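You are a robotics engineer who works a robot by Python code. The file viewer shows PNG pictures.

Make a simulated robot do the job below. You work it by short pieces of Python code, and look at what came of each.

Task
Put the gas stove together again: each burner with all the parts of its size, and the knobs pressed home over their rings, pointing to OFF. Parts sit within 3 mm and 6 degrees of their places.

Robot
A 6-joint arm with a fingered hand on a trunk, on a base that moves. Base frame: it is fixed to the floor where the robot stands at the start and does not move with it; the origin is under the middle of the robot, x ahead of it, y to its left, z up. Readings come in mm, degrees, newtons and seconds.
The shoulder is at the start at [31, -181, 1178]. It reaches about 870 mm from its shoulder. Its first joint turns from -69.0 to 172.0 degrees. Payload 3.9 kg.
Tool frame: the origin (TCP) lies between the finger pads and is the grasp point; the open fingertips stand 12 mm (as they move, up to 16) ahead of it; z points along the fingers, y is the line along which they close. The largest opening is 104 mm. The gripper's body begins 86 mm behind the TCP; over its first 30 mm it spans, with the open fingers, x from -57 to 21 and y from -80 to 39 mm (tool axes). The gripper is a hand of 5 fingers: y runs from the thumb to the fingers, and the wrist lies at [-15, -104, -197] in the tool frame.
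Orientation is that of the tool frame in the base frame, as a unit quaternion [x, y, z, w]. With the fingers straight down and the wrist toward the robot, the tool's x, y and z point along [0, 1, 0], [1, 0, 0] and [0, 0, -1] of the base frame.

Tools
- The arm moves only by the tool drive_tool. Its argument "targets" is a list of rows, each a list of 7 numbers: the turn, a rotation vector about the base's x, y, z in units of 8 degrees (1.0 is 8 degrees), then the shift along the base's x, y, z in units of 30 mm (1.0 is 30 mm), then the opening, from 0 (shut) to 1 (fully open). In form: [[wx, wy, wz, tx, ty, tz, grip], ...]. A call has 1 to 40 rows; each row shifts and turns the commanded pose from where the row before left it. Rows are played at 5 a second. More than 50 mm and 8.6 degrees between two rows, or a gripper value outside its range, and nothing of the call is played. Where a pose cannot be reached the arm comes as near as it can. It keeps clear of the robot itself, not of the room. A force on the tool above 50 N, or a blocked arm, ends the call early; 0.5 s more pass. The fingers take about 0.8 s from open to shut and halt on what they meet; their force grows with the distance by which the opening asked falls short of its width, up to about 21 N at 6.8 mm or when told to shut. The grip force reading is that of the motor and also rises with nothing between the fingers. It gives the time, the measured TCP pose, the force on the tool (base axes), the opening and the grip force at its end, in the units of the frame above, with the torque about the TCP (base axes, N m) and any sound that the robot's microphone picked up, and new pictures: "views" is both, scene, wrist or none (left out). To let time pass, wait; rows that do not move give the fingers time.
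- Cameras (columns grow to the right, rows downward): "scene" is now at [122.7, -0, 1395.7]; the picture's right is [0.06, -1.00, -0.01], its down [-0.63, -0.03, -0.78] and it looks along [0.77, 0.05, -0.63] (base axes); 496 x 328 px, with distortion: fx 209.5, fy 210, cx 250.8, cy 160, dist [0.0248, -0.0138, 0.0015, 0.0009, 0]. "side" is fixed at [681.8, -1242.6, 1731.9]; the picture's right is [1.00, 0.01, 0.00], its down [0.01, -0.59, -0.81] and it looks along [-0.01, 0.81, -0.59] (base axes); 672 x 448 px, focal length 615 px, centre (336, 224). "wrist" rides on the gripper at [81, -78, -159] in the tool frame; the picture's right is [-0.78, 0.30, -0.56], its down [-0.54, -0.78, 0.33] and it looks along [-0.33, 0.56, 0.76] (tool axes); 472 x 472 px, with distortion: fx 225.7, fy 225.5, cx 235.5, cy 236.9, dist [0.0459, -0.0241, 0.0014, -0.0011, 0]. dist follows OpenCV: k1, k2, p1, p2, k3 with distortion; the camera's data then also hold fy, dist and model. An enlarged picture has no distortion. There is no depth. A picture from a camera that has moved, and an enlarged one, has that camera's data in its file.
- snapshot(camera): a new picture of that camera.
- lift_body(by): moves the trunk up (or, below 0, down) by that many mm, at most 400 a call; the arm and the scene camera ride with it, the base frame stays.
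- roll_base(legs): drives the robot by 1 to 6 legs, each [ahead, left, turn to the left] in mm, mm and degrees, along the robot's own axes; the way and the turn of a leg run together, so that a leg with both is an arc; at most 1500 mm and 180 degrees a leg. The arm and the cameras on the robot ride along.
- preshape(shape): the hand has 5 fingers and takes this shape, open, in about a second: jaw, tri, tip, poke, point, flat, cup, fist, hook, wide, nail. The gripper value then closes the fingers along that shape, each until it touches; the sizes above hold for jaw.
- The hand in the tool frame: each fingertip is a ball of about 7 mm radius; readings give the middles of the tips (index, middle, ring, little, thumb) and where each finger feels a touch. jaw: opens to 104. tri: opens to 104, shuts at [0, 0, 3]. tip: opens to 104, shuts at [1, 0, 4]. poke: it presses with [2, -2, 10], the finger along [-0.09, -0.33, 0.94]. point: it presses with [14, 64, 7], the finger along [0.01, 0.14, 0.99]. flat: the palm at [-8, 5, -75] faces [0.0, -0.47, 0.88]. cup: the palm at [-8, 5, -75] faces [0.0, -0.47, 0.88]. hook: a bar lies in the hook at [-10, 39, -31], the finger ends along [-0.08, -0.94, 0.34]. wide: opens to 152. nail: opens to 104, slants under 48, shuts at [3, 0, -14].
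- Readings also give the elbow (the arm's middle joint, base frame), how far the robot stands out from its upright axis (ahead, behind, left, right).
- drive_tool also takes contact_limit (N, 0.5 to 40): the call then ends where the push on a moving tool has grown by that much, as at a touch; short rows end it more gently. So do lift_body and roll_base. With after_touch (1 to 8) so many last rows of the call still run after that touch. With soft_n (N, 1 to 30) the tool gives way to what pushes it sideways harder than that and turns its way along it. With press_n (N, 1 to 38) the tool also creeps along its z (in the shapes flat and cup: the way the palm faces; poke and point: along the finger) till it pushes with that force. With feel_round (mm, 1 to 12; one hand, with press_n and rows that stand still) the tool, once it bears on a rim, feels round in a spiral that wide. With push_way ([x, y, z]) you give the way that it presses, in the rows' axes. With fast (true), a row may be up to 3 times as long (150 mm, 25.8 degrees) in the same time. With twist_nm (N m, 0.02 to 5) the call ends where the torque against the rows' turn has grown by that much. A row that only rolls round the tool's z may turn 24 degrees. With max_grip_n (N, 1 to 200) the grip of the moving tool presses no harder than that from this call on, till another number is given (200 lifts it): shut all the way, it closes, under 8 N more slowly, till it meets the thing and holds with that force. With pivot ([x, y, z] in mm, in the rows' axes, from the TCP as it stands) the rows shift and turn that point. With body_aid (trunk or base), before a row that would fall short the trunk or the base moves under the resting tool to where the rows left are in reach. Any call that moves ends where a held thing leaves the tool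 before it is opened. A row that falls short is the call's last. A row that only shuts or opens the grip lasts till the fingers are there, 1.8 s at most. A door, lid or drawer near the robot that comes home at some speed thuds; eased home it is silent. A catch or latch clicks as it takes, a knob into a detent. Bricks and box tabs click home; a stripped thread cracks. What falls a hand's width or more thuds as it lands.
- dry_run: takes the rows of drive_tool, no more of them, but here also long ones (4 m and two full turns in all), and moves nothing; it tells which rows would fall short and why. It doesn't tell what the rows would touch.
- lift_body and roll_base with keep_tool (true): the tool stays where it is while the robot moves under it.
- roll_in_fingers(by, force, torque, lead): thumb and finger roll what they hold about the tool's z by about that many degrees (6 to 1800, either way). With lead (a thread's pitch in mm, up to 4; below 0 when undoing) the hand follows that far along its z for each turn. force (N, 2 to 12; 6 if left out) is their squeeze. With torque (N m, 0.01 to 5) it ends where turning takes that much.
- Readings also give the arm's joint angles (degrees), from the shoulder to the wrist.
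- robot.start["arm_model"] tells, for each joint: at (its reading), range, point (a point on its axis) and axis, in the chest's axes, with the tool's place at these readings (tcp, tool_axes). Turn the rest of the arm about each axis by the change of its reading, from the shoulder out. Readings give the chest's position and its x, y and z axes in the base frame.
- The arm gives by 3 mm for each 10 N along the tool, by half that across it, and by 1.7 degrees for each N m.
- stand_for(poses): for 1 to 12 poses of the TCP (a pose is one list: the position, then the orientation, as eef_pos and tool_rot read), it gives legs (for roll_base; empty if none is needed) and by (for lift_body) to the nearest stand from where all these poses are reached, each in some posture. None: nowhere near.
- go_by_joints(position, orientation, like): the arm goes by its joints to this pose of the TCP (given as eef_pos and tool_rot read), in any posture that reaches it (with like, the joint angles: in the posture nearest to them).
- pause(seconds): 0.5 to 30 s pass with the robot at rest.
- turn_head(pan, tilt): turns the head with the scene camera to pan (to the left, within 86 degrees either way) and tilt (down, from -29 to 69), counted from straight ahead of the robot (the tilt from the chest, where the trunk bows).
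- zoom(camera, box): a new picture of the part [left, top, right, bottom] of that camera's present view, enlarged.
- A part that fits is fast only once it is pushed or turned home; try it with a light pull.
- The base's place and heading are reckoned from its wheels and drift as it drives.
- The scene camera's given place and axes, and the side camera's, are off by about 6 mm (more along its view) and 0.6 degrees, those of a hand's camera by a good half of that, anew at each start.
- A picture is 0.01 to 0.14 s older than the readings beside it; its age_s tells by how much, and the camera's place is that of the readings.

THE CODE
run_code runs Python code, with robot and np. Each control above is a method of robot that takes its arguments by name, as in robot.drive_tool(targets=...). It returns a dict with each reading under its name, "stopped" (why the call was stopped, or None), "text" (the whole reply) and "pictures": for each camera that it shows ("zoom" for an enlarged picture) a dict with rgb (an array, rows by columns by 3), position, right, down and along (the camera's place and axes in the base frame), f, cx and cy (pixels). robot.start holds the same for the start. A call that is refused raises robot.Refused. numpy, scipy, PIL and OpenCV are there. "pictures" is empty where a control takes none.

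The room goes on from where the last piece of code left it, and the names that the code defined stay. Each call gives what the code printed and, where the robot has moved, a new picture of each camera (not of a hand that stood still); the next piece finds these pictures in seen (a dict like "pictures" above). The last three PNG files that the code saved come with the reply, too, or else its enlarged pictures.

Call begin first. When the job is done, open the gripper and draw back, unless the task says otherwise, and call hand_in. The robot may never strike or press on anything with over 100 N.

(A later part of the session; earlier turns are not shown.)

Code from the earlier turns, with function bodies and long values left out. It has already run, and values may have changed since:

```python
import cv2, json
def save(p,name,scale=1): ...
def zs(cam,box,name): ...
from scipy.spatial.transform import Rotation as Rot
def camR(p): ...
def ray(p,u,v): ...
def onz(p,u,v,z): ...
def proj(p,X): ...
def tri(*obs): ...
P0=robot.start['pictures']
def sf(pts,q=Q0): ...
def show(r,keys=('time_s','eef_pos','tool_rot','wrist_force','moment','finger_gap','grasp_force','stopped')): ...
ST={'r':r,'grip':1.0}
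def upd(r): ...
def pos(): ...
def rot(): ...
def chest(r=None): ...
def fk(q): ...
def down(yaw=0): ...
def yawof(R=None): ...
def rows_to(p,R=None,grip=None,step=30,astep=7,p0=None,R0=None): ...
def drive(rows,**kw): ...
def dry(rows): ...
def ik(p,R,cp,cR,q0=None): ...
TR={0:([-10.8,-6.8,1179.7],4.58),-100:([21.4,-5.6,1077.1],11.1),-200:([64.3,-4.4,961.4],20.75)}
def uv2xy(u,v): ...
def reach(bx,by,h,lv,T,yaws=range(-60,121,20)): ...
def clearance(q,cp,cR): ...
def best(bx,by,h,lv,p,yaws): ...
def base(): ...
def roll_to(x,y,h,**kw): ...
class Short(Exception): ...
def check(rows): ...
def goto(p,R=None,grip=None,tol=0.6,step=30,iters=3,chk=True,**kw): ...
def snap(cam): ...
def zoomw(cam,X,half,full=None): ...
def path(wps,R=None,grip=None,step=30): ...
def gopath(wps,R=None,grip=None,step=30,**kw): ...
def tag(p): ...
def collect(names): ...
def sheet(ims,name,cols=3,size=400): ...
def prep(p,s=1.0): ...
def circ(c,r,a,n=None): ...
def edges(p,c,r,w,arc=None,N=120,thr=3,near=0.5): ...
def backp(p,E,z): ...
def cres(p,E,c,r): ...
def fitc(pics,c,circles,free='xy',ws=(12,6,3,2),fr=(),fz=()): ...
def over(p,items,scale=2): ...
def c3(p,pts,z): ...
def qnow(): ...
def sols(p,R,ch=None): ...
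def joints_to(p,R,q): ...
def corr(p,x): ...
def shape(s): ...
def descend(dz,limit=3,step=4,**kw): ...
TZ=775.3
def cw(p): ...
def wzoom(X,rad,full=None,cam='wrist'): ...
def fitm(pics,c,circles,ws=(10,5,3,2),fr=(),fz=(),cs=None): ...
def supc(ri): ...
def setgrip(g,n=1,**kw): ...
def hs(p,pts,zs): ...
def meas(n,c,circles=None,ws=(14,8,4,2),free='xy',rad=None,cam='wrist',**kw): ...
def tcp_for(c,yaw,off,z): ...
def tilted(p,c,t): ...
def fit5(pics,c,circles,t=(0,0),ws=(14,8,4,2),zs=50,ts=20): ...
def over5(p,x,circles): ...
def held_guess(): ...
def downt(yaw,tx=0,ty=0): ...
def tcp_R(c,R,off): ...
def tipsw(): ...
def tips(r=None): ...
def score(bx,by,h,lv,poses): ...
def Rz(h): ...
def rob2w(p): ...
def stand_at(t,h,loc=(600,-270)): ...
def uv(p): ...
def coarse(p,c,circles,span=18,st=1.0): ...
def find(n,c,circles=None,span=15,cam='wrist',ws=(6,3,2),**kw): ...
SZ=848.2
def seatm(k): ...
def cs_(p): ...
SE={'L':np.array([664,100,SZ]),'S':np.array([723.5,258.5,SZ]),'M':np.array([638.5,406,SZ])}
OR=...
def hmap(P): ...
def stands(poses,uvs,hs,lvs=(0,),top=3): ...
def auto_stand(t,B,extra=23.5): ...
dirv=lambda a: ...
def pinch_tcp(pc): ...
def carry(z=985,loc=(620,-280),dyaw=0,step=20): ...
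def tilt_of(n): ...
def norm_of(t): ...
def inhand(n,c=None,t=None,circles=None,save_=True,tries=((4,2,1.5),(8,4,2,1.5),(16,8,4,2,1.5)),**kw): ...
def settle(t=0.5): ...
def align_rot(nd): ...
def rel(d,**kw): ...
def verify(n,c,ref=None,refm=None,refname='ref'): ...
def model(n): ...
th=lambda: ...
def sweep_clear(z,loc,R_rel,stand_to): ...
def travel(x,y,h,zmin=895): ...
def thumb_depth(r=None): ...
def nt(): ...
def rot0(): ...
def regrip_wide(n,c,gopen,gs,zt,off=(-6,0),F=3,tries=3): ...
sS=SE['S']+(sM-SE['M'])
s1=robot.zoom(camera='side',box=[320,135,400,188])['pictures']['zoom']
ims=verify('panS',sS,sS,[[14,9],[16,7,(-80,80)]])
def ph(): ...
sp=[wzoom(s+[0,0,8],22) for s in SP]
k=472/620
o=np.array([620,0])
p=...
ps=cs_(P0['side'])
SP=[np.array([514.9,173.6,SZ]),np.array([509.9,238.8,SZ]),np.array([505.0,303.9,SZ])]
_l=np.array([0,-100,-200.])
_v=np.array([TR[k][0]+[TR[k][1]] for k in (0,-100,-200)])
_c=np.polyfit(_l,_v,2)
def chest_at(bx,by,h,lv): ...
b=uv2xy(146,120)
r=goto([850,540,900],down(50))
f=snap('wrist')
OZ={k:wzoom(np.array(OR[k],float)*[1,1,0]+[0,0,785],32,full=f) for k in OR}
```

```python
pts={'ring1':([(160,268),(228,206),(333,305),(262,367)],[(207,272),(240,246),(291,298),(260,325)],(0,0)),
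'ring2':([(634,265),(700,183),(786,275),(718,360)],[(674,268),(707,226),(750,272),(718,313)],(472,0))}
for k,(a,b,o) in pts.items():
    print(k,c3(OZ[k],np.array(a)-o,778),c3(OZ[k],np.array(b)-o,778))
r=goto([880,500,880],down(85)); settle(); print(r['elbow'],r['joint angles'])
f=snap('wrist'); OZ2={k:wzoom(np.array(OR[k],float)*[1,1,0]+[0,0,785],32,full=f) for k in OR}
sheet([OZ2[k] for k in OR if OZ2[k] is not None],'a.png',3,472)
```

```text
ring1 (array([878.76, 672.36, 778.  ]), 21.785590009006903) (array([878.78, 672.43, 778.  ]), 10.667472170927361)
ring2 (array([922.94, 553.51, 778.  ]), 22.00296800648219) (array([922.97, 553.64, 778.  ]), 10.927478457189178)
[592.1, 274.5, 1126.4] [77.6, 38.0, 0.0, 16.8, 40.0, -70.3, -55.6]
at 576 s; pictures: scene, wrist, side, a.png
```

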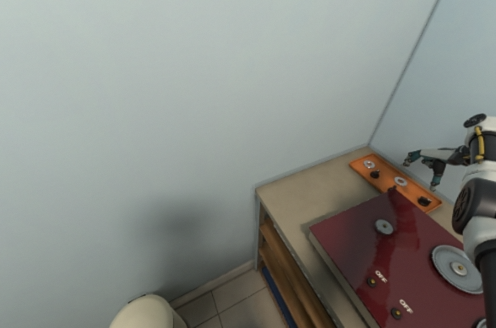

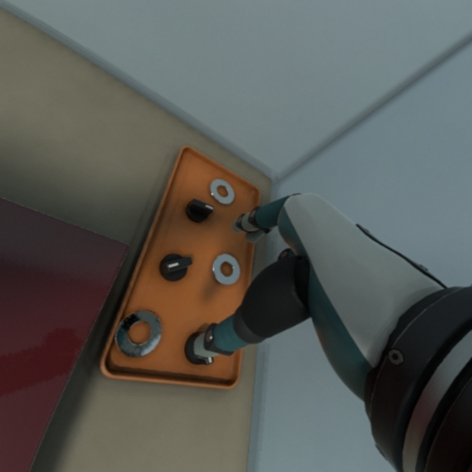

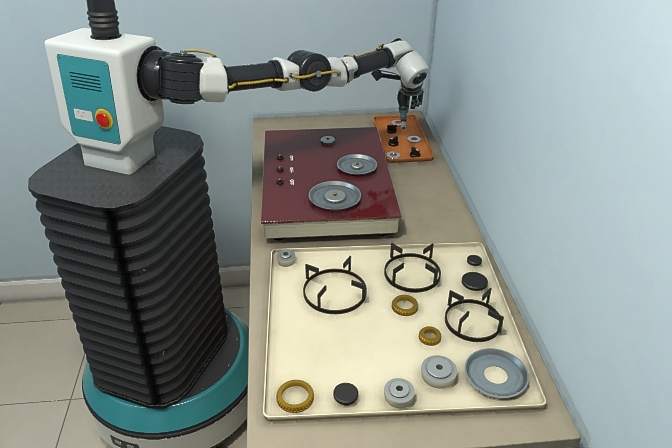

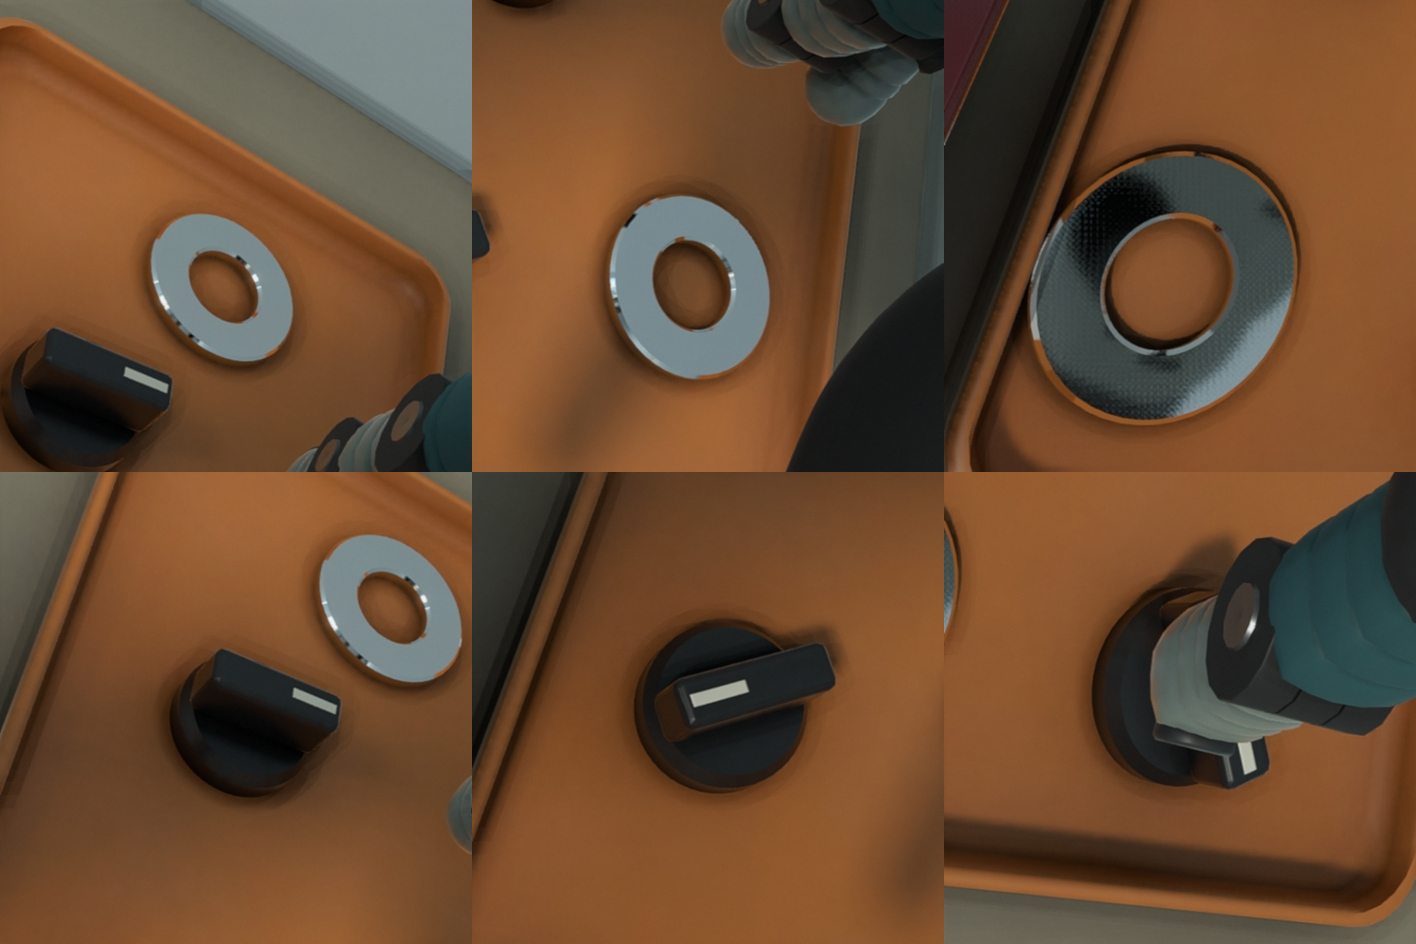

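```python
print('ring2',tri((OZ['ring2'],711-472,269.5),(OZ2['ring2'],694-472,283)))
print('ring1',tri((OZ['ring1'],249,285),(OZ2['ring1'],225,286)))
print('ring3',tri((OZ['ring3'],1193-944,245),(OZ2['ring3'],1168-944,284)))
p=OZ2['ring3']; print('ring3',c3(p,np.array([(1029,300),(1180,151),(1298,260),(1145,425)])-[944,0],778))
for u_,v_ in [(1029,255),(1075,135),(1130,5),(985,370)]: print(' rim inner top',uv(onz(p,u_-944,v_,785)))
# knob 2: bar top ends, skirt
A=tri((OZ['knob2'],708-472,740-472),(OZ2['knob2'],682-472,703-472)); B=tri((OZ['knob2'],790-472,604-472),(OZ2['knob2'],829-472,665-472)); print(A,B,np.linalg.norm(A[0]-B[0]))
p=OZ2['knob2']; o=np.array([472,472])
print('skirt bottom',c3(p,np.array([(635,710),(655,765),(715,793),(775,775)])-o,775.3))
for z in (781,783,785): print(z,c3(p,np.array([(643,700),(725,621),(806,700),(725,774)])-o,z))
zt=A[0][2]; print('bar width',np.linalg.norm(onz(p,745-472,661-472,zt)-onz(p,760-472,704-472,zt)))
print('bar foot',onz(p,668-472,742-472,783), onz(p,690-472,728-472,zt))
```

```text
ring2 (array([922.5, 553.7, 778.6]), [0.3, 0.3])
ring1 (array([879.1, 672.7, 778.1]), [0.5, 0.5])
ring3 (array([846.1, 447.6, 778.3]), [0.1, 0.1])
ring3 (array([846.38, 447.81, 778.  ]), 22.04515413853045)
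 rim inner top [865.24 353.77]
 rim inner top [865.66 372.98]
 rim inner top [866.98 396.  ]
 rim inner top [864.89 336.78]
(array([840.2, 514.2, 799.8]), [0.1, 0.1]) (array([864.7, 534.5, 797.3]), [0.1, 0.1]) 31.915356805149433
skirt bottom (array([853.34, 525.25, 775.3 ]), 17.451492318851056)
781 (array([852.22, 526.08, 781.  ]), 16.26559273466152)
783 (array([851.73, 525.33, 783.  ]), 16.140490585232357)
785 (array([851.24, 524.58, 785.  ]), 16.015388435773314)
bar width 8.659237849925312
bar foot [844.4 512.1 783. ] [843.46 510.63 799.8 ]
at 576 s; pictures: none, as the robot has not moved
```

```python
KZ=799.3
def knob_from(p,tail,head):
    A=onz(p,*tail,KZ);B=onz(p,*head,KZ); return (A+B)/2,np.degrees(np.arctan2(*(B-A)[[1,0]]))
KN={}
KN['knob1']=knob_from(OZ['knob1'],(205,688-472),(337,653-472)); KN['knob2']=knob_from(OZ2['knob2'],(829-472,665-472),(684-472,703-472))
p=OZ['knob3']; A=onz(p,1234-944,686-472,KZ);B=onz(p,1266-944,725-472,KZ); d=(B-A)/np.linalg.norm(B-A); KN['knob3']=(B-14.5*d,np.degrees(np.arctan2(d[1],d[0])))
print(KN)
RG={'ring1':np.array([879,672.5,TZ]),'ring2':np.array([922.7,553.6,TZ]),'ring3':np.array([846.2,447.7,TZ])}
def hmap(P):
    u=P[:,0]*.9942+P[:,1]*.108; v=-P[:,0]*.108+P[:,1]*.9942
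    h=np.where(u>445-55,790,0.); h=np.where((u>500-55)&(v<0),825,h); h=np.where((u>479-55)&(u<840+55)&(v>-125)&(v<480),865,h)
    for k,r_ in TALL.items(): h=np.where(np.hypot(P[:,0]-SE[k][0],P[:,1]-SE[k][1])<r_+50,897,h)
    return h
TALL={}
b=base()
def table(p,yaws,hs=(60,70,80,90,100),lvs=(0,-50,-100)):
    for y in yaws:
        out=[]
        for h in hs:
            for lv in lvs:
                s,info=score(b[0],b[1],h,lv,[(np.array(p,float),down(y)),(np.array(p,float)+[0,0,110],down(y))])
                if info: out.append((round(s),h,lv,info[0][1]))
        out.sort(reverse=True); print('  yaw',y,out[:4])
for k,ys in [('knob1',(20,65,80,95)),('knob2',(39,)),('knob3',(30,40))]:
    print(k); table(KN[k][0]*[1,1,0]+[0,0,795],ys)
for k,ys in [('ring1',(15,30,45)),('ring2',(15,30,45))]:
    print(k); table(RG[k]*[1,1,0]+[0,0,768],ys)
```

```text
{'knob1': (array([852.3 , 613.84, 799.3 ]), 9.217983776970149), 'knob2': (array([852.48, 524.16, 799.3 ]), -140.7976057283787), 'knob3': (array([915.65, 451.06, 799.3 ]), -62.22047013527866)}
knob1
  yaw 20 [(21, 90, -50, 45), (8, 80, -50, 68), (7, 90, 0, 77), (7, 70, -100, 41)]
  yaw 65 [(14, 90, -50, 73), (14, 80, -100, 24), (9, 90, -100, 40), (5, 80, -50, 77)]
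  yaw 80 [(12, 90, -100, 51), (8, 80, -100, 63), (2, 90, -50, 85)]
  yaw 95 []
knob2
  yaw 39 [(25, 80, 0, 63), (18, 70, 0, 74), (17, 60, -50, 46), (16, 80, -50, 27)]
knob3
  yaw 30 [(20, 70, -50, 33), (14, 80, 0, 77), (13, 70, 0, 77), (12, 60, -50, 60)]
  yaw 40 [(23, 70, -50, 39), (12, 70, 0, 77), (12, 60, -50, 67), (11, 80, 0, 77)]
ring1
  yaw 15 [(-10, 100, -100, 71)]
  yaw 30 [(5, 100, -100, 50)]
  yaw 45 [(3, 100, -100, 52)]
ring2
  yaw 15 [(12, 90, -100, 21), (9, 80, -100, 26), (4, 90, -50, 50)]
  yaw 30 [(13, 80, -100, 22), (9, 90, -50, 50), (6, 90, -100, 31), (-11, 70, -100, 50)]
  yaw 45 [(11, 80, -100, 34), (5, 90, -50, 58), (3, 90, -100, 44)]
at 576 s; pictures: none, as the robot has not moved
```

```python
PK=[np.r_[uv2xy(700,520),771.5],np.r_[uv2xy(620,560),771.5],np.r_[uv2xy(720,600),771.5]]
for p in PK:
    print(p); table(p+[0,0,20],(10,40,70,100,120),hs=(70,80,90),lvs=(0,-40))
```

```text
[639.78 592.58 771.5 ]
  yaw 10 [(14, 70, 0, 23), (-5, 90, 0, -9), (-6, 80, 0, -10), (-6, 70, -40, -10)]
  yaw 40 [(7, 90, 0, 11), (-2, 90, -40, -3), (-5, 70, 0, -8), (-11, 80, 0, -18)]
  yaw 70 [(-2, 80, 0, -3), (-3, 70, 0, -5), (-20, 80, -40, -33), (-26, 70, -40, -43)]
  yaw 100 [(15, 80, 0, 25), (13, 70, 0, 21), (-1, 80, -40, -2), (-11, 70, -40, -18)]
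  yaw 120 [(24, 80, 0, 44), (17, 70, 0, 52), (8, 80, -40, 13), (5, 70, -40, 8)]
[555.92 623.71 771.5 ]
  yaw 10 [(12, 70, 0, 38), (11, 80, 0, 23), (8, 70, -40, 14), (0, 80, -40, -1)]
  yaw 40 [(14, 70, 0, 24), (1, 70, -40, 1), (-5, 80, 0, -9), (-18, 90, 0, -30)]
  yaw 70 [(2, 70, 0, 3), (-4, 90, 0, -7), (-17, 90, -40, -28), (-17, 80, 0, -28)]
  yaw 100 [(18, 90, 0, 31), (7, 90, -40, 23), (0, 70, 0, 1), (-5, 80, 0, -8)]
  yaw 120 [(18, 90, 0, 45), (14, 70, 0, 24), (9, 90, -40, 35), (7, 80, 0, 12)]
[651.02 674.28 771.5 ]
  yaw 10 [(19, 80, 0, 52), (15, 90, 0, 26), (15, 70, -40, 42), (3, 80, -40, 5)]
  yaw 40 [(19, 70, 0, 55), (14, 80, 0, 24), (8, 90, 0, 13), (5, 70, -40, 8)]
  yaw 70 [(23, 70, 0, 56), (17, 90, 0, 29), (17, 80, 0, 28), (5, 70, -40, 9)]
  yaw 100 [(26, 90, 0, 57), (26, 80, 0, 62), (23, 70, -40, 46), (18, 90, -40, 29)]
  yaw 120 [(24, 90, 0, 76), (24, 90, -40, 47), (19, 80, -40, 56), (8, 80, 0, 83)]
at 576 s; pictures: none, as the robot has not moved
```

```python
print('corner',onz(OZ['ring3'],978-944,74,SZ))
def find_knob(c,name=None):
    """pose of a knob from its white pointer and its skirt; c = centre at its foot"""
    c=np.array(c,float); z=wzoom(c+[0,0,12],28)
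    a=np.asarray(z['rgb'],float); m=((a.min(2)>0.55*np.percentile(a.max(2),99.8))&(a.max(2)-a.min(2)<0.22*a.max(2))&(a[...,0]>=a[...,2]-4)).astype(np.uint8)
    n,lab,st,cen=cv2.connectedComponentsWithStats(m); best=None
    for i in range(1,n):
        if st[i,4]<60: continue
        E=np.argwhere(lab==i)[:,::-1].astype(float); B=backp(z,E,c[2]+24)[:,:2]; mu=B.mean(0); w,V=np.linalg.eigh(np.cov(B.T)); L=np.sqrt(12*w)
        if 8<L[1]<15 and 1.8<L[0]<4.5 and np.linalg.norm(mu-c[:2])<22: best=(mu,V[:,1],L)
    if best is None: print('no pointer'); return None,None,z['rgb']
    mu,d,L=best
    if d@(mu-c[:2])<0: d=-d
    cc=np.r_[mu-d*POFF,c[2]]; ang=np.degrees(np.arctan2(d[1],d[0]))
    im=over(z,[(cc,[[17.5,0],[16,8]])]); 
    for s in np.linspace(-16,16,17):
        for t in (-4.5,4.5):
            q=(proj(z,np.r_[cc[:2]+d*s+np.array([-d[1],d[0]])*t,c[2]+24])[0]+.5)*2-.5; cv2.circle(im,(int(q[0]),int(q[1])),2,(0,255,255),-1)
    print('knob at',cc,'points',round(ang,1),'mark',L); return cc,ang,im
POFF=9.0
r=goto([880,470,890],down(40)); 
yaw=32; kc=KN['knob3'][0]*[1,1,0]+[0,0,TZ]
r=setgrip(.30,2); r=goto(kc+[0,0,60],down(yaw)); settle(); print(r['joint angles'],r['elbow'])
kc,ka,im=find_knob(kc); sheet([im],'a.png',1,700)
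```

```text
corner [793.87 501.61 848.2 ]
[45.8, 38.4, 0.0, 51.9, 18.0, -62.9, 16.8] [569.5, 213.9, 1003.1]
knob at [914.01 451.91 775.3 ] points -56.8 mark [ 2.52 11.11]
at 586 s; pictures: scene, wrist, side, a.png
```

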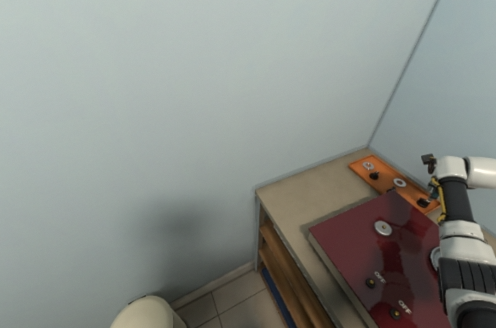

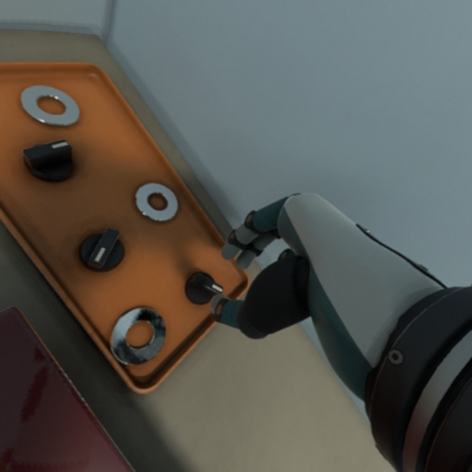

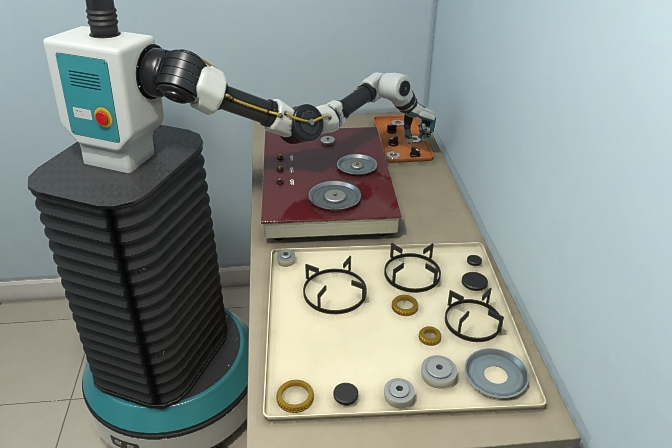

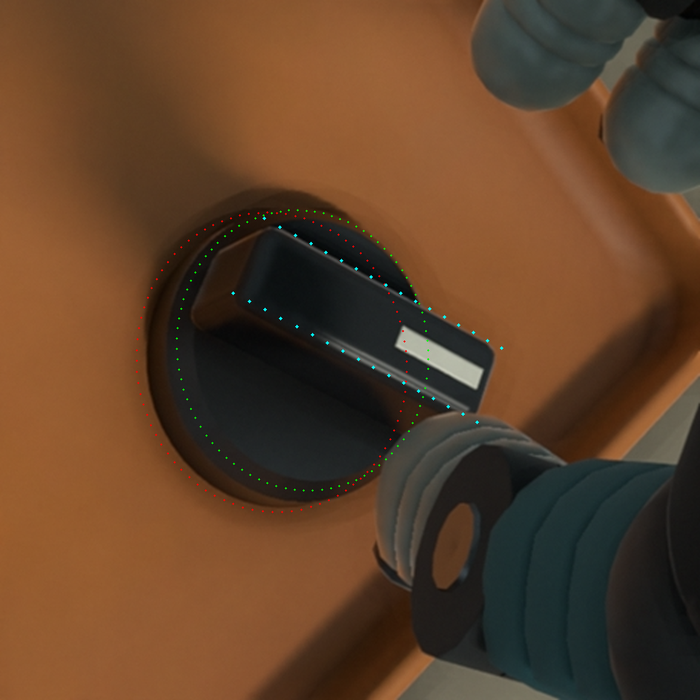

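```python
def pick_tri(c,yaw,z,gopen,gshut,F,off=(0,0),hover=14):
    R=down(yaw)
    if abs(ST['grip']-gopen)>.02: setgrip(gopen,2)
    goto(tcp_for(c,yaw,off,z+hover),R,iters=2)
    r=descend(pos()[2]-z,2.5,2)
    if r['stopped']: print('touched at',pos()[2]-z); tips()
    e=tcp_for(c,yaw,off,z)-pos()
    if r['stopped']: e[2]=0.5
    if np.linalg.norm(e)>0.8: rel(e)
    gs=list(np.linspace(gopen,gshut,5)[1:])+[gshut]*3
    r=drive([[0,0,0,0,0,0,float(g)] for g in gs],max_grip_n=F); r=settle(.5); tips(); print('   mean',r['mean force'],'tips over foot',tipsw()[[0,1,4],2]-c[2]); return r
r=pick_tri(kc,ka+90,796.3,.26,0,6)
assert nt()>=3
r=rel([0,0,12],step=3); tips(); assert nt()>=2
kc2,ka2,im=find_knob(kc+[0,0,pos()[2]-796.3]); sheet([im],'a.png',1,600)
```

```text
gap 8.8 F 6.4 tips [[9.1, 9.7, 4.1], [-9.0, 11.3, 3.0], [-25.1, -6.4, -65.3], [-37.5, -5.8, -70.0], [-0.1, -11.1, 3.1]] 
   touch [[8.1, 4.9, 4.0], [-8.8, 5.3, 2.6], None, None, [0.0, -4.8, 2.9]] z 795.6 f [0.3, 0.1, 0.4]
   mean [0.5, 0.04, -0.07] tips over foot [16.19 17.35 17.18]
gap 8.4 F 5.8 tips [[8.2, 10.3, 4.0], [-9.0, 11.3, 3.0], [-24.8, -4.0, -64.7], [-37.0, -5.5, -70.9], [-0.1, -11.1, 3.1]] 
   touch [[8.7, 5.0, 3.2], [-9.3, 5.1, 2.9], None, None, [0.0, -5.4, 3.1]] z 808.6 f [0.4, 0.4, -0.4]
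knob at [915.71 450.   787.6 ] points -53.7 mark [ 2.5 11.3]
at 597 s; pictures: scene, wrist, side, a.png
```

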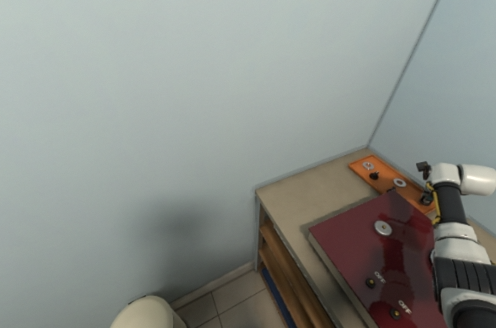

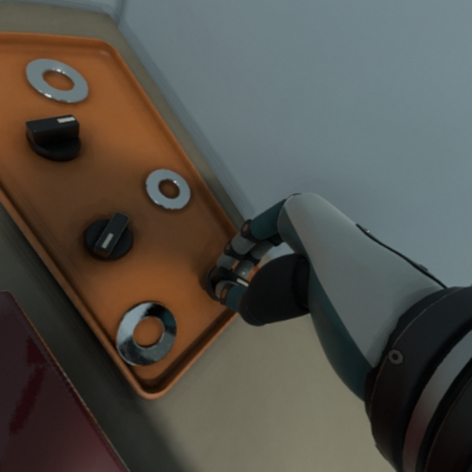

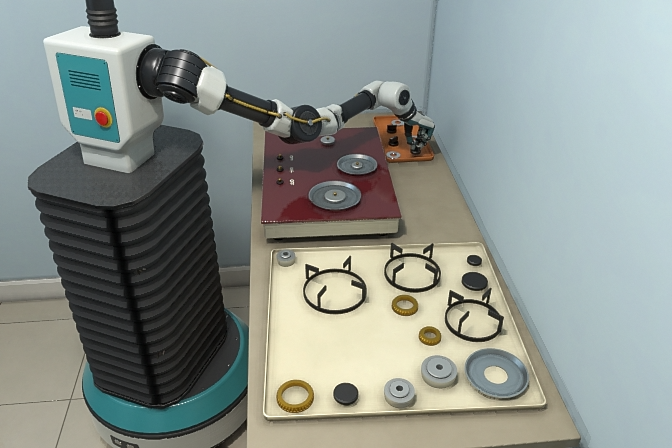

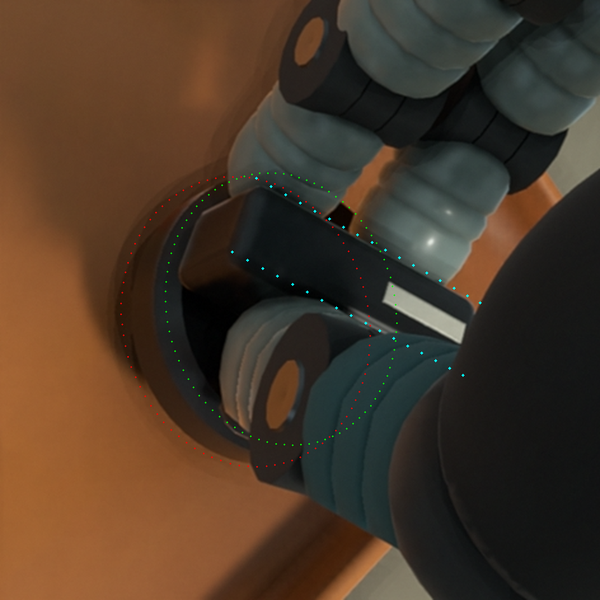

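```python
SB=(-50,-60)
PK=[np.r_[uv2xy(527,322),SZ],np.r_[uv2xy(525,40),SZ],np.r_[uv2xy(522,-22),SZ]]
bb=uv2xy(*SB)
for p in PK+SP:
    print(p,[(h,[round(score(*bb,h,0,[(p+[0,0,20],down(y)),(p+[0,0,90],down(y))])[0]) for y in (30,60,94)]) for h in (35,45,55,65)])
r=carry(z=950,loc=(660,-290),dyaw=-15,step=25); tips()
travel(*bb,62); tips()
def put_down(c,R,ztcp,gopen,lim=1.8,lift=40):
    p=np.array([c[0],c[1],ztcp]); gopath([(p+[0,0,45],R),(p+[0,0,6],R)],iters=1,step=20)
    r=descend(11,lim,1.5); print('down at',round(pos()[2]-ztcp,1),r['stopped'] is not None)
    setgrip(gopen,3); rel([0,0,lift],step=10); return settle()
r=put_down(PK[0],down(85),SZ+20.3,.26)
kc,ka,im=find_knob(PK[0]); PKN={'A':(kc,ka)}; sheet([im],'a.png',1,500)
```

```text
[489.17 377.05 848.2 ] [(35, [-40, -11, -3]), (45, [1, 7, 14]), (55, [12, 18, 21]), (65, [21, 21, 19])]
[517.63  96.47 848.2 ] [(35, [12, 8, 3]), (45, [7, 11, 12]), (55, [9, 11, 8]), (65, [-16, -44, -39])]
[521.35  34.5  848.2 ] [(35, [7, 8, 5]), (45, [7, 19, 25]), (55, [-2, -25, -14]), (65, [-56, -87, -72])]
[514.9 173.6 848.2] [(35, [4, 13, 6]), (45, [14, 11, 7]), (55, [8, 14, 18]), (65, [10, -2, -15])]
[509.9 238.8 848.2] [(35, [-3, 6, 13]), (45, [10, 16, 10]), (55, [13, 14, 12]), (65, [8, 19, 26])]
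[505.  303.9 848.2] [(35, [-21, 1, 9]), (45, [5, 12, 17]), (55, [18, 19, 14]), (65, [14, 17, 18])]
gap 7.3 F 5.8 tips [[8.2, 10.3, 4.0], [-8.9, 10.3, 3.6], [-24.8, -4.0, -64.7], [-37.0, -5.5, -70.9], [-0.1, -11.1, 3.1]] 
   touch [[7.9, 4.6, 3.4], [-8.7, 4.7, 3.9], None, None, [0.4, -4.9, 2.2]] z 950.2 f [-1.3, -0.3, 0.0]
base [-41.1 -64.1  61.3]
gap 7.3 F 6.2 tips [[8.2, 10.3, 4.0], [-8.9, 10.3, 3.6], [-24.8, -4.0, -64.7], [-37.0, -5.5, -70.9], [-0.1, -11.1, 3.1]] 
   touch [[8.2, 4.7, 3.6], [-9.0, 5.0, 3.6], None, None, [0.2, -5.9, 2.9]] z 951.7 f [-0.8, 0.3, 0.3]
down at 1.2 True
knob at [490.28 376.82 848.2 ] points -0.4 mark [ 2.56 11.29]
at 614 s; pictures: scene, wrist, side, a.png
```

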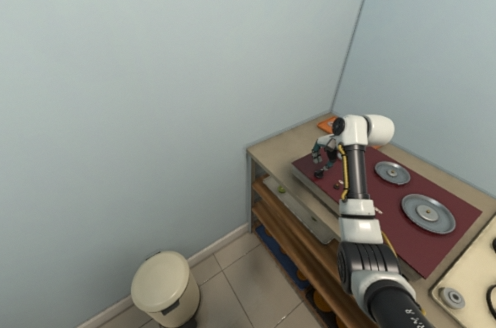

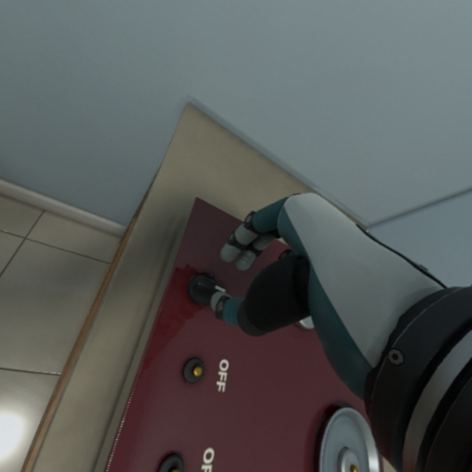

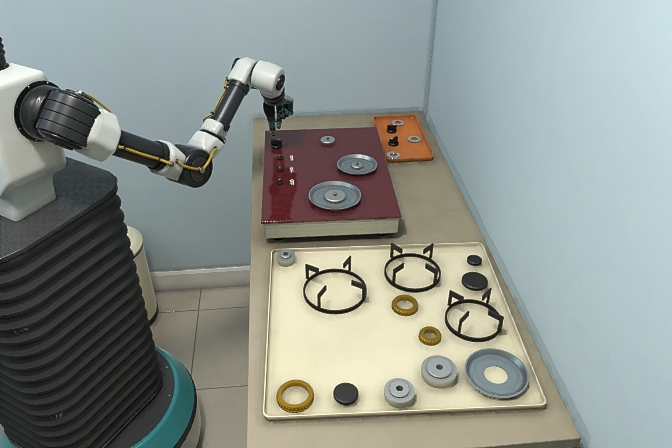

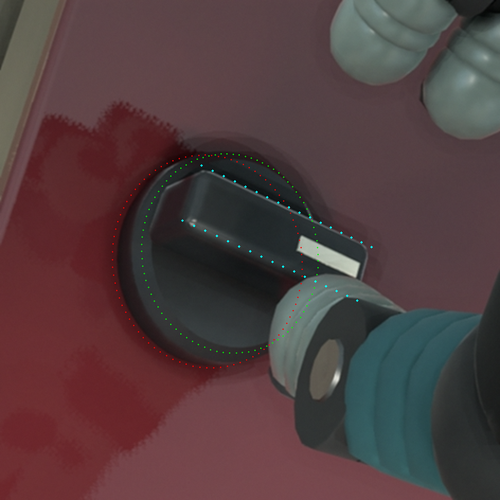

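```python
OB=uv2xy(146,120)
r=carry(z=950,loc=(660,-290),dyaw=-20,step=30); travel(*OB,78)
kc=KN['knob2'][0]*[1,1,0]+[0,0,TZ]; setgrip(.44,2)
r=goto(kc+[0,0,110],down(45)); r=goto(kc+[8,5,65],down(45)); settle(); print(r['joint angles'],r['elbow'])
kc,ka,im=find_knob(kc); 
s1=robot.zoom(camera='side',box=[350,100,440,160])['pictures']['zoom']
sheet([im,s1],'a.png',2,672)
```

```text
STOPPED stopped in leg 2: the robot was blocked (the scanner: something stands in an arm's way); the commanded pose is now the measured one
base [127.8 129.5  77.6]
Traceback (most recent call last):
  File "code82", line 3, in <module>
    r=carry(z=950,loc=(660,-290),dyaw=-20,step=30); travel(*OB,78)
                                                    ~~~~~~^^^^^^^^
  File "code66", line 14, in travel
    if r['stopped']: raise Short(r['stopped'])
                     ^^^^^^^^^^^^^^^^^^^^^^^^^
Short: stopped in leg 2: the robot was blocked (the scanner: something stands in an arm's way); the commanded pose is now the measured one
at 625 s; pictures: scene, wrist, side
```

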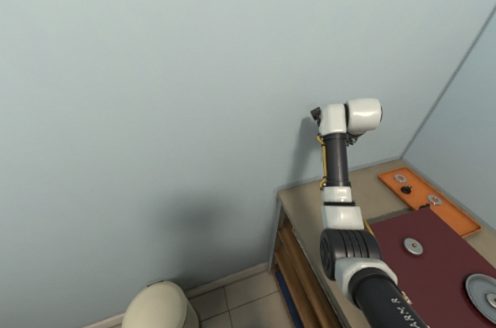

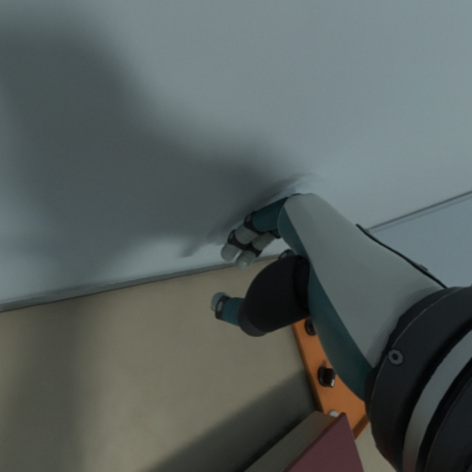

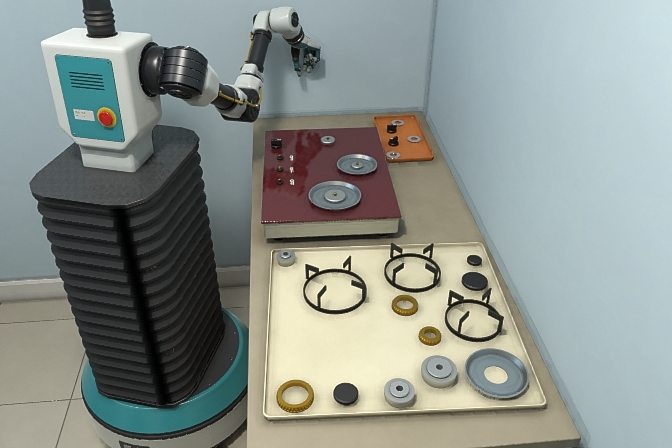

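```python
r=settle(1); print(r['mean force'],r.get('touch'),uv(pos()))
HP=np.array([[24,74,0],[-58,74,-20],[24,50,-90],[-58,50,-90],[0,-68,0],[110,-78,-159],[81,-110,-170],[81,-50,-140],[-15,-104,-197],[-75,-104,-220],[45,-104,-220],[-15,-50,-220]],float)
def wall_gap(p,R):
    W=np.array(p)+R.apply(HP); u=W[:,0]*.9942+W[:,1]*.108; v=-W[:,0]*.108+W[:,1]*.9942
    return min((672-v).min(),(1060-u).min())
def travel(x,y,h,zmin=895):
    u,v=uv([x,y]); assert u<152 and -420<v<140,(u,v); assert pos()[2]>zmin
    b=base(); loc=Rz(-b[2]).apply(pos()-[b[0],b[1],0]); Rl=Rz(-b[2])*rot()
    for hh in np.linspace(b[2],h,8):
        g=wall_gap(Rz(hh).apply(loc)+[x,y,0],Rz(hh)*Rl); assert g>20,('wall',g,hh)
    r=roll_to(x,y,h); print('base',base())
    if r['stopped']: raise Short(r['stopped'])
    return r
r=goto(pos()+[60,-70,0],rot(),iters=0); print(wall_gap(pos(),rot()))
print([round(wall_gap(RG['ring1'],down(y))) for y in (0,15,30,45)], uv(onz(ps,424,110,771)),uv(onz(ps,580,440,771)))
kc=KN['knob2'][0]*[1,1,0]+[0,0,TZ]; setgrip(.44,2)
r=goto(kc+[0,0,130],down(45)); r=goto(kc+[8,5,65],down(45)); settle(); print(r['joint angles'],r['elbow'])
kc,ka,im=find_knob(kc); 
s1=robot.zoom(camera='side',box=[350,100,440,160])['pictures']['zoom']
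sheet([im,s1],'a.png',2,672)
```

```text
[-0.53, -1.64, 0.05] None [630.44 643.82]
31.65149191167859
[-19, 2, 22, 19] [1055.47  684.57] [1043.88 -681.69]
[39.7, 42.8, 0.0, 59.8, 26.3, -65.0, 13.2] [564.8, 234.1, 997.5]
knob at [850.19 527.62 775.3 ] points -139.9 mark [ 2.45 10.98]
at 637 s; pictures: scene, wrist, side, a.png
```

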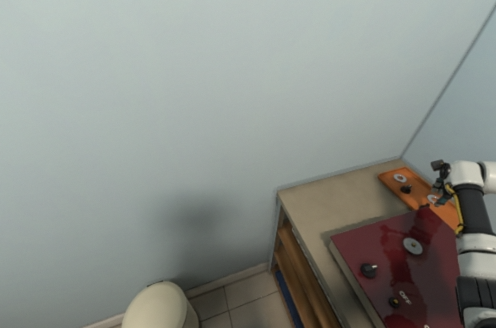

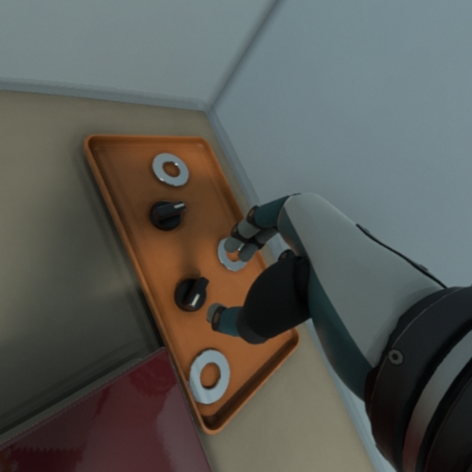

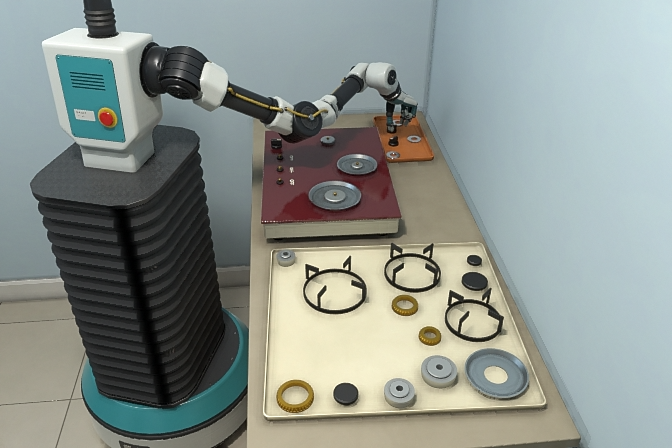

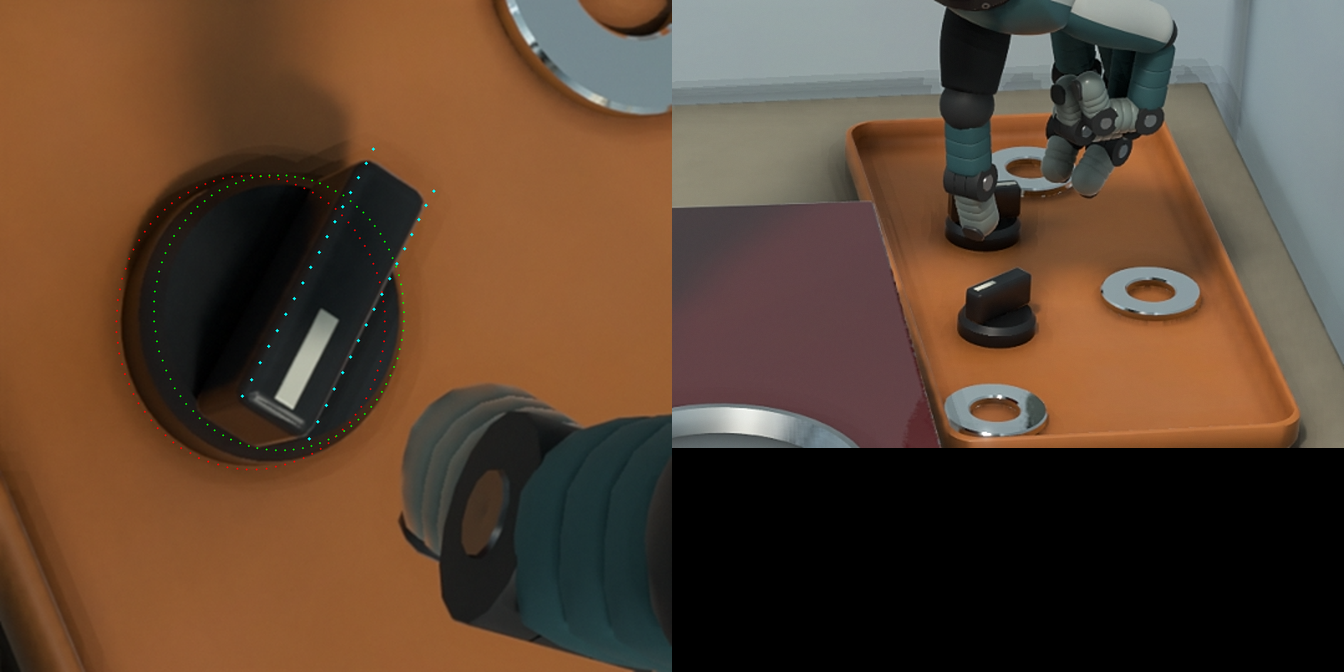

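```python
POFF=8.2; kc=kc+0.8*dirv(ka)
r=pick_tri(kc,ka+182,796.3,.42,.1,5,hover=22)
assert nt()>=2
r=rel([0,0,12],step=3); tips(); assert nt()>=2
kc2,ka2,im0=find_knob(kc+[0,0,pos()[2]-796.3])
r=carry(z=950,loc=(620,-360),dyaw=-20,step=20); tips()
travel(*uv2xy(*SB),42); tips()
r=put_down(PK[2],down(100),SZ+20.3,.44)
kc,ka,im=find_knob(PK[2]); PKN['C']=(kc,ka); sheet([im0,im],'a.png',2,500)
```

```text
gap 29.4 F 3.8 tips [[8.3, 22.5, 4.2], [-9.0, 21.9, 3.5], [-25.4, -5.9, -60.9], [-36.7, -7.2, -67.0], [-0.5, -21.1, 2.7]] 
   touch [[4.9, 17.9, 4.4], [-5.3, 17.5, 2.8], None, None, [-0.2, -13.9, 3.5]] z 796.9 f [0.1, 0.4, 0.1]
   mean [-0.71, 0.0, 0.26] tips over foot [17.35 18.07 18.94]
gap 29.4 F 3.7 tips [[8.3, 22.5, 4.2], [-9.0, 21.9, 3.5], [-25.4, -5.9, -60.9], [-36.7, -7.2, -67.0], [-0.5, -21.1, 2.7]] 
   touch [[5.9, 18.4, 4.5], [-6.3, 17.2, 2.8], None, None, [-0.4, -14.2, 2.7]] z 808.1 f [0.1, 0.1, -0.3]
knob at [848.93 527.26 787.1 ] points -140.3 mark [2.42 9.74]
gap 28.5 F 3.4 tips [[8.3, 22.5, 4.2], [-9.0, 21.9, 3.5], [-25.4, -5.9, -60.9], [-36.7, -7.2, -67.0], [-0.5, -21.1, 2.7]] 
   touch [[5.4, 18.0, 3.8], [-5.4, 16.6, 3.3], None, None, [-0.2, -15.7, 2.6]] z 950.6 f [-0.1, 0.4, -0.4]
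base [-40.5 -70.6  41.3]
gap 28.5 F 3.7 tips [[8.3, 22.5, 4.2], [-9.0, 21.9, 3.5], [-25.4, -5.9, -60.9], [-36.7, -7.2, -67.0], [-0.5, -21.1, 2.7]] 
   touch [[5.1, 17.8, 3.7], [-4.6, 18.2, 3.3], None, None, [0.0, -14.2, 3.0]] z 951.9 f [-0.3, -0.7, 0.4]
down at 1.9 True
knob at [518.63  35.85 848.2 ] points -81.5 mark [ 2.55 11.1 ]
at 666 s; pictures: scene, wrist, side, a.png
```

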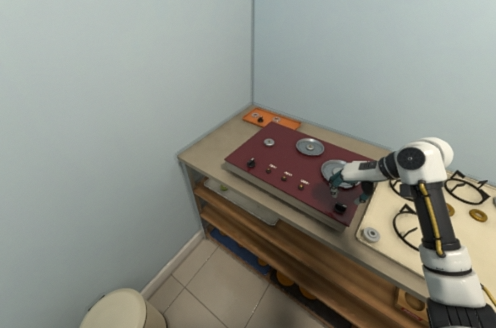

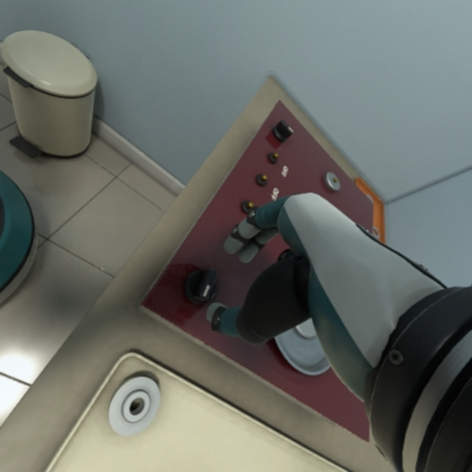

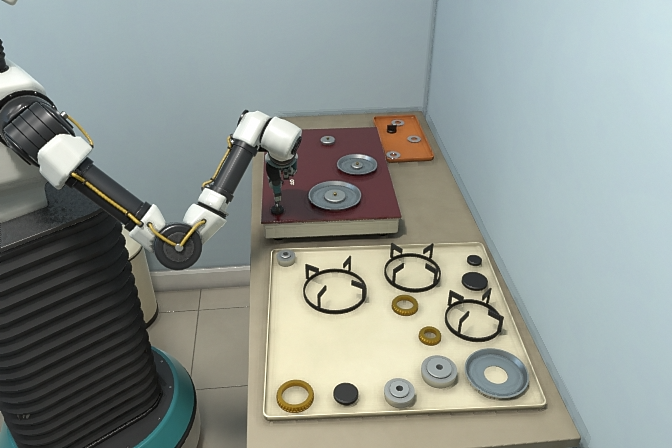

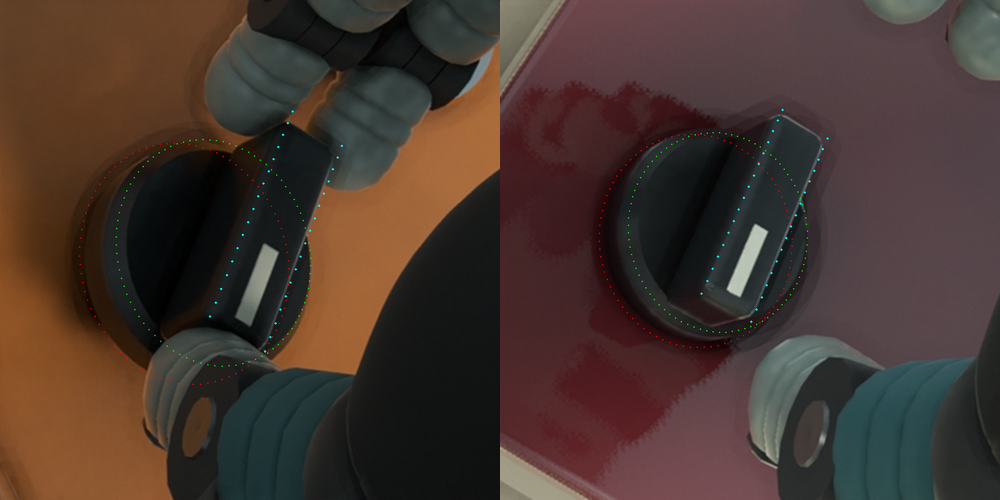

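```python
def trunk(): return -(ST['r']['trunk travel left (down, up)'][0]+284)
def set_trunk(lv,keep=True):
    d=lv-trunk()
    if abs(d)<6: return
    r=upd(robot.lift_body(by=float(d),keep_tool=keep)); 
    if r['stopped']: print('trunk stopped',r['stopped'])
    return r
def turn_keep(h):
    r=upd(robot.roll_base(legs=[[0.,0.,float(h-base()[2])]],keep_tool=True)); print('base',base(),r['stopped']); return r
def arm_clear():
    cp,cR=chest(); return round(clearance(qnow(),cp,cR))
r=carry(z=950,loc=(620,-360),dyaw=-25,step=30); travel(*OB,72)
r=goto([850,560,910],down(25)); turn_keep(90); set_trunk(-45); r=settle(); print(trunk(),pos(),r['elbow'],r['joint angles'],arm_clear())
kc=KN['knob1'][0]*[1,1,0]+[-2,3,TZ]; setgrip(.44,2)
r=goto(kc+[0,0,65],down(16)); settle(); print(r['joint angles'],r['elbow'],arm_clear(),wall_gap(pos(),rot()))
kc,ka,im=find_knob(kc); sheet([im],'a.png',1,500)
```

```text
base [129.2 137.   71.7]
base [134.7 135.7  89.7] None
-45.0 [852.1 557.1 908.5] [641.2, 209.9, 1079.7] [9.7, 80.2, 0.0, 83.3, 47.8, -72.7, 62.5] 161
[44.5, 47.5, 0.0, 57.1, 8.6, -78.0, 49.3] [559.8, 335.7, 969.6] 55 53.417807575976326
knob at [856.77 608.21 775.3 ] points 9.3 mark [ 2.5  11.16]
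at 687 s; pictures: scene, wrist, side, a.png
```

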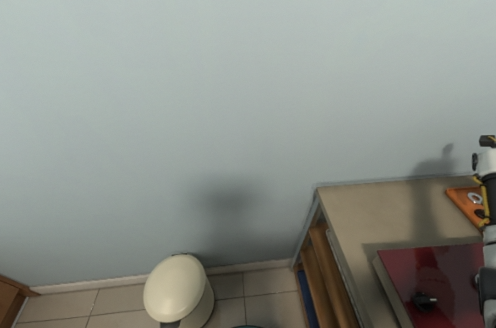

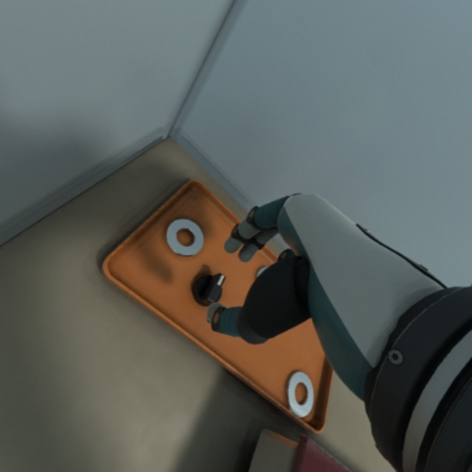

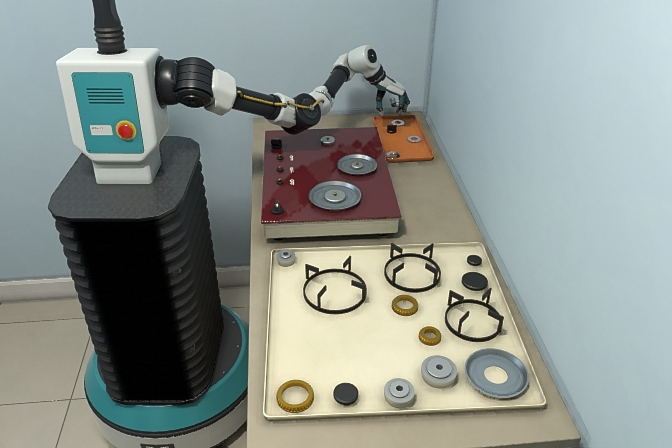

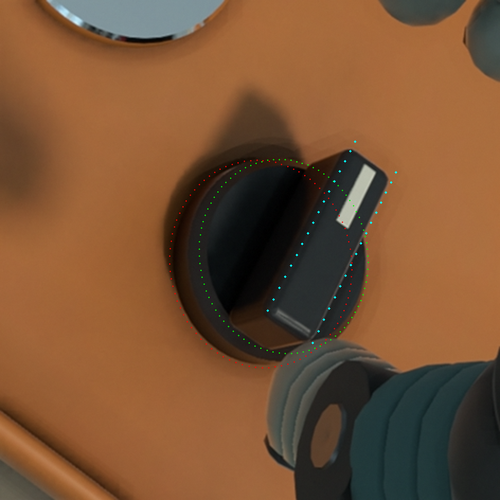

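```python
r=pick_tri(kc-0.7*dirv(ka),ka+2,796.3,.42,.1,5,hover=22); print(arm_clear())
assert nt()>=2
r=rel([0,0,12],step=3); tips(); assert nt()>=2
r=goto([850,590,900],down(20),iters=0,step=20); turn_keep(72); set_trunk(0); tips(); print(ST['r']['joint angles'])
r=carry(z=950,loc=(620,-360),dyaw=-35,step=20); tips()
travel(*uv2xy(*SB),38); tips()
r=put_down(PK[1],down(5),SZ+21,.44)
kc,ka,im=find_knob(PK[1]); PKN['B']=(kc,ka); sheet([im],'a.png',1,500)
```

```text
gap 27.3 F 4.3 tips [[9.2, 19.0, 3.5], [-9.2, 22.1, 4.0], [-25.4, -5.1, -61.6], [-36.8, -7.5, -67.9], [0.0, -20.6, 3.3]] 
   touch [[3.3, 16.9, 3.7], [-6.4, 17.2, 4.5], None, None, [0.1, -15.3, 3.4]] z 795.8 f [-0.7, -1.3, 0.1]
   mean [-0.07, 0.07, -0.15] tips over foot [17.05 16.42 17.21]
44
gap 27.4 F 4.2 tips [[9.2, 19.0, 3.5], [-9.2, 22.1, 4.0], [-25.4, -5.1, -61.6], [-36.8, -7.5, -67.9], [0.0, -20.6, 3.3]] 
   touch [[3.7, 17.0, 4.2], [-6.4, 17.8, 3.5], None, None, [-0.6, -15.2, 2.7]] z 808.0 f [0.5, -0.1, 0.0]
base [131.  140.7  72.1] None
gap 27.1 F 5.3 tips [[8.6, 19.0, 4.4], [-8.4, 21.5, 3.6], [-25.2, -5.4, -63.6], [-37.1, -5.6, -68.9], [0.6, -21.9, 2.8]] 
   touch [[3.7, 17.2, 4.2], [-7.0, 16.7, 4.7], None, None, [-0.8, -15.7, 3.3]] z 899.8 f [0.9, 0.0, 0.0]
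[64.0, 23.0, 0.0, 40.9, -9.4, -71.3, 35.7]
gap 27.1 F 5.0 tips [[8.6, 19.0, 4.4], [-8.4, 21.5, 3.6], [-25.2, -5.4, -63.6], [-37.1, -5.6, -68.9], [0.6, -21.9, 2.8]] 
   touch [[3.7, 16.7, 3.4], [-6.7, 16.8, 4.1], None, None, [-0.1, -15.4, 3.2]] z 949.6 f [0.4, -0.2, -0.2]
base [-37.5 -68.8  38. ]
gap 27.0 F 5.0 tips [[8.6, 19.0, 4.4], [-8.4, 21.5, 3.6], [-25.2, -5.4, -63.6], [-37.1, -5.6, -68.9], [0.6, -21.9, 2.8]] 
   touch [[2.4, 17.0, 3.7], [-6.6, 17.2, 4.0], None, None, [0.0, -15.0, 2.8]] z 950.3 f [-1.0, 0.8, 0.2]
Traceback (most recent call last):
  File "code86", line 8, in <module>
    r=put_down(PK[1],down(5),SZ+21,.44)
  File "code81", line 10, in put_down
    p=np.array([c[0],c[1],ztcp]); gopath([(p+[0,0,45],R),(p+[0,0,6],R)],iters=1,step=20)
                                  ~~~~~~^^^^^^^^^^^^^^^^^^^^^^^^^^^^^^^^^^^^^^^^^^^^^^^^
  File "code12", line 11, in gopath
    big=path(wps,R,grip,max(step,30)); check(big)
                                       ~~~~~^^^^^
  File "code11", line 5, in check
    if not t.startswith('every row is in reach'): raise Short(t)
                                                  ^^^^^^^^^^^^^^
Short: would fall short: row 7, 8 (row 7: the arm would meet the robot's body; short by 11.0 mm and 0.0 degrees; the last pose is in reach with the trunk moved by -50.0 mm; with body_aid the robot looks for a place from which the rows are in reach)
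fingertips at the last pose, as now bent (base frame): [[536.0, 106.0, 871.0], [539.0, 89.0, 871.0], [515.0, 69.0, 939.0], [515.0, 58.0, 944.0], [497.0, 94.0, 872.0]]
at 711 s; pictures: scene, wrist, side
```

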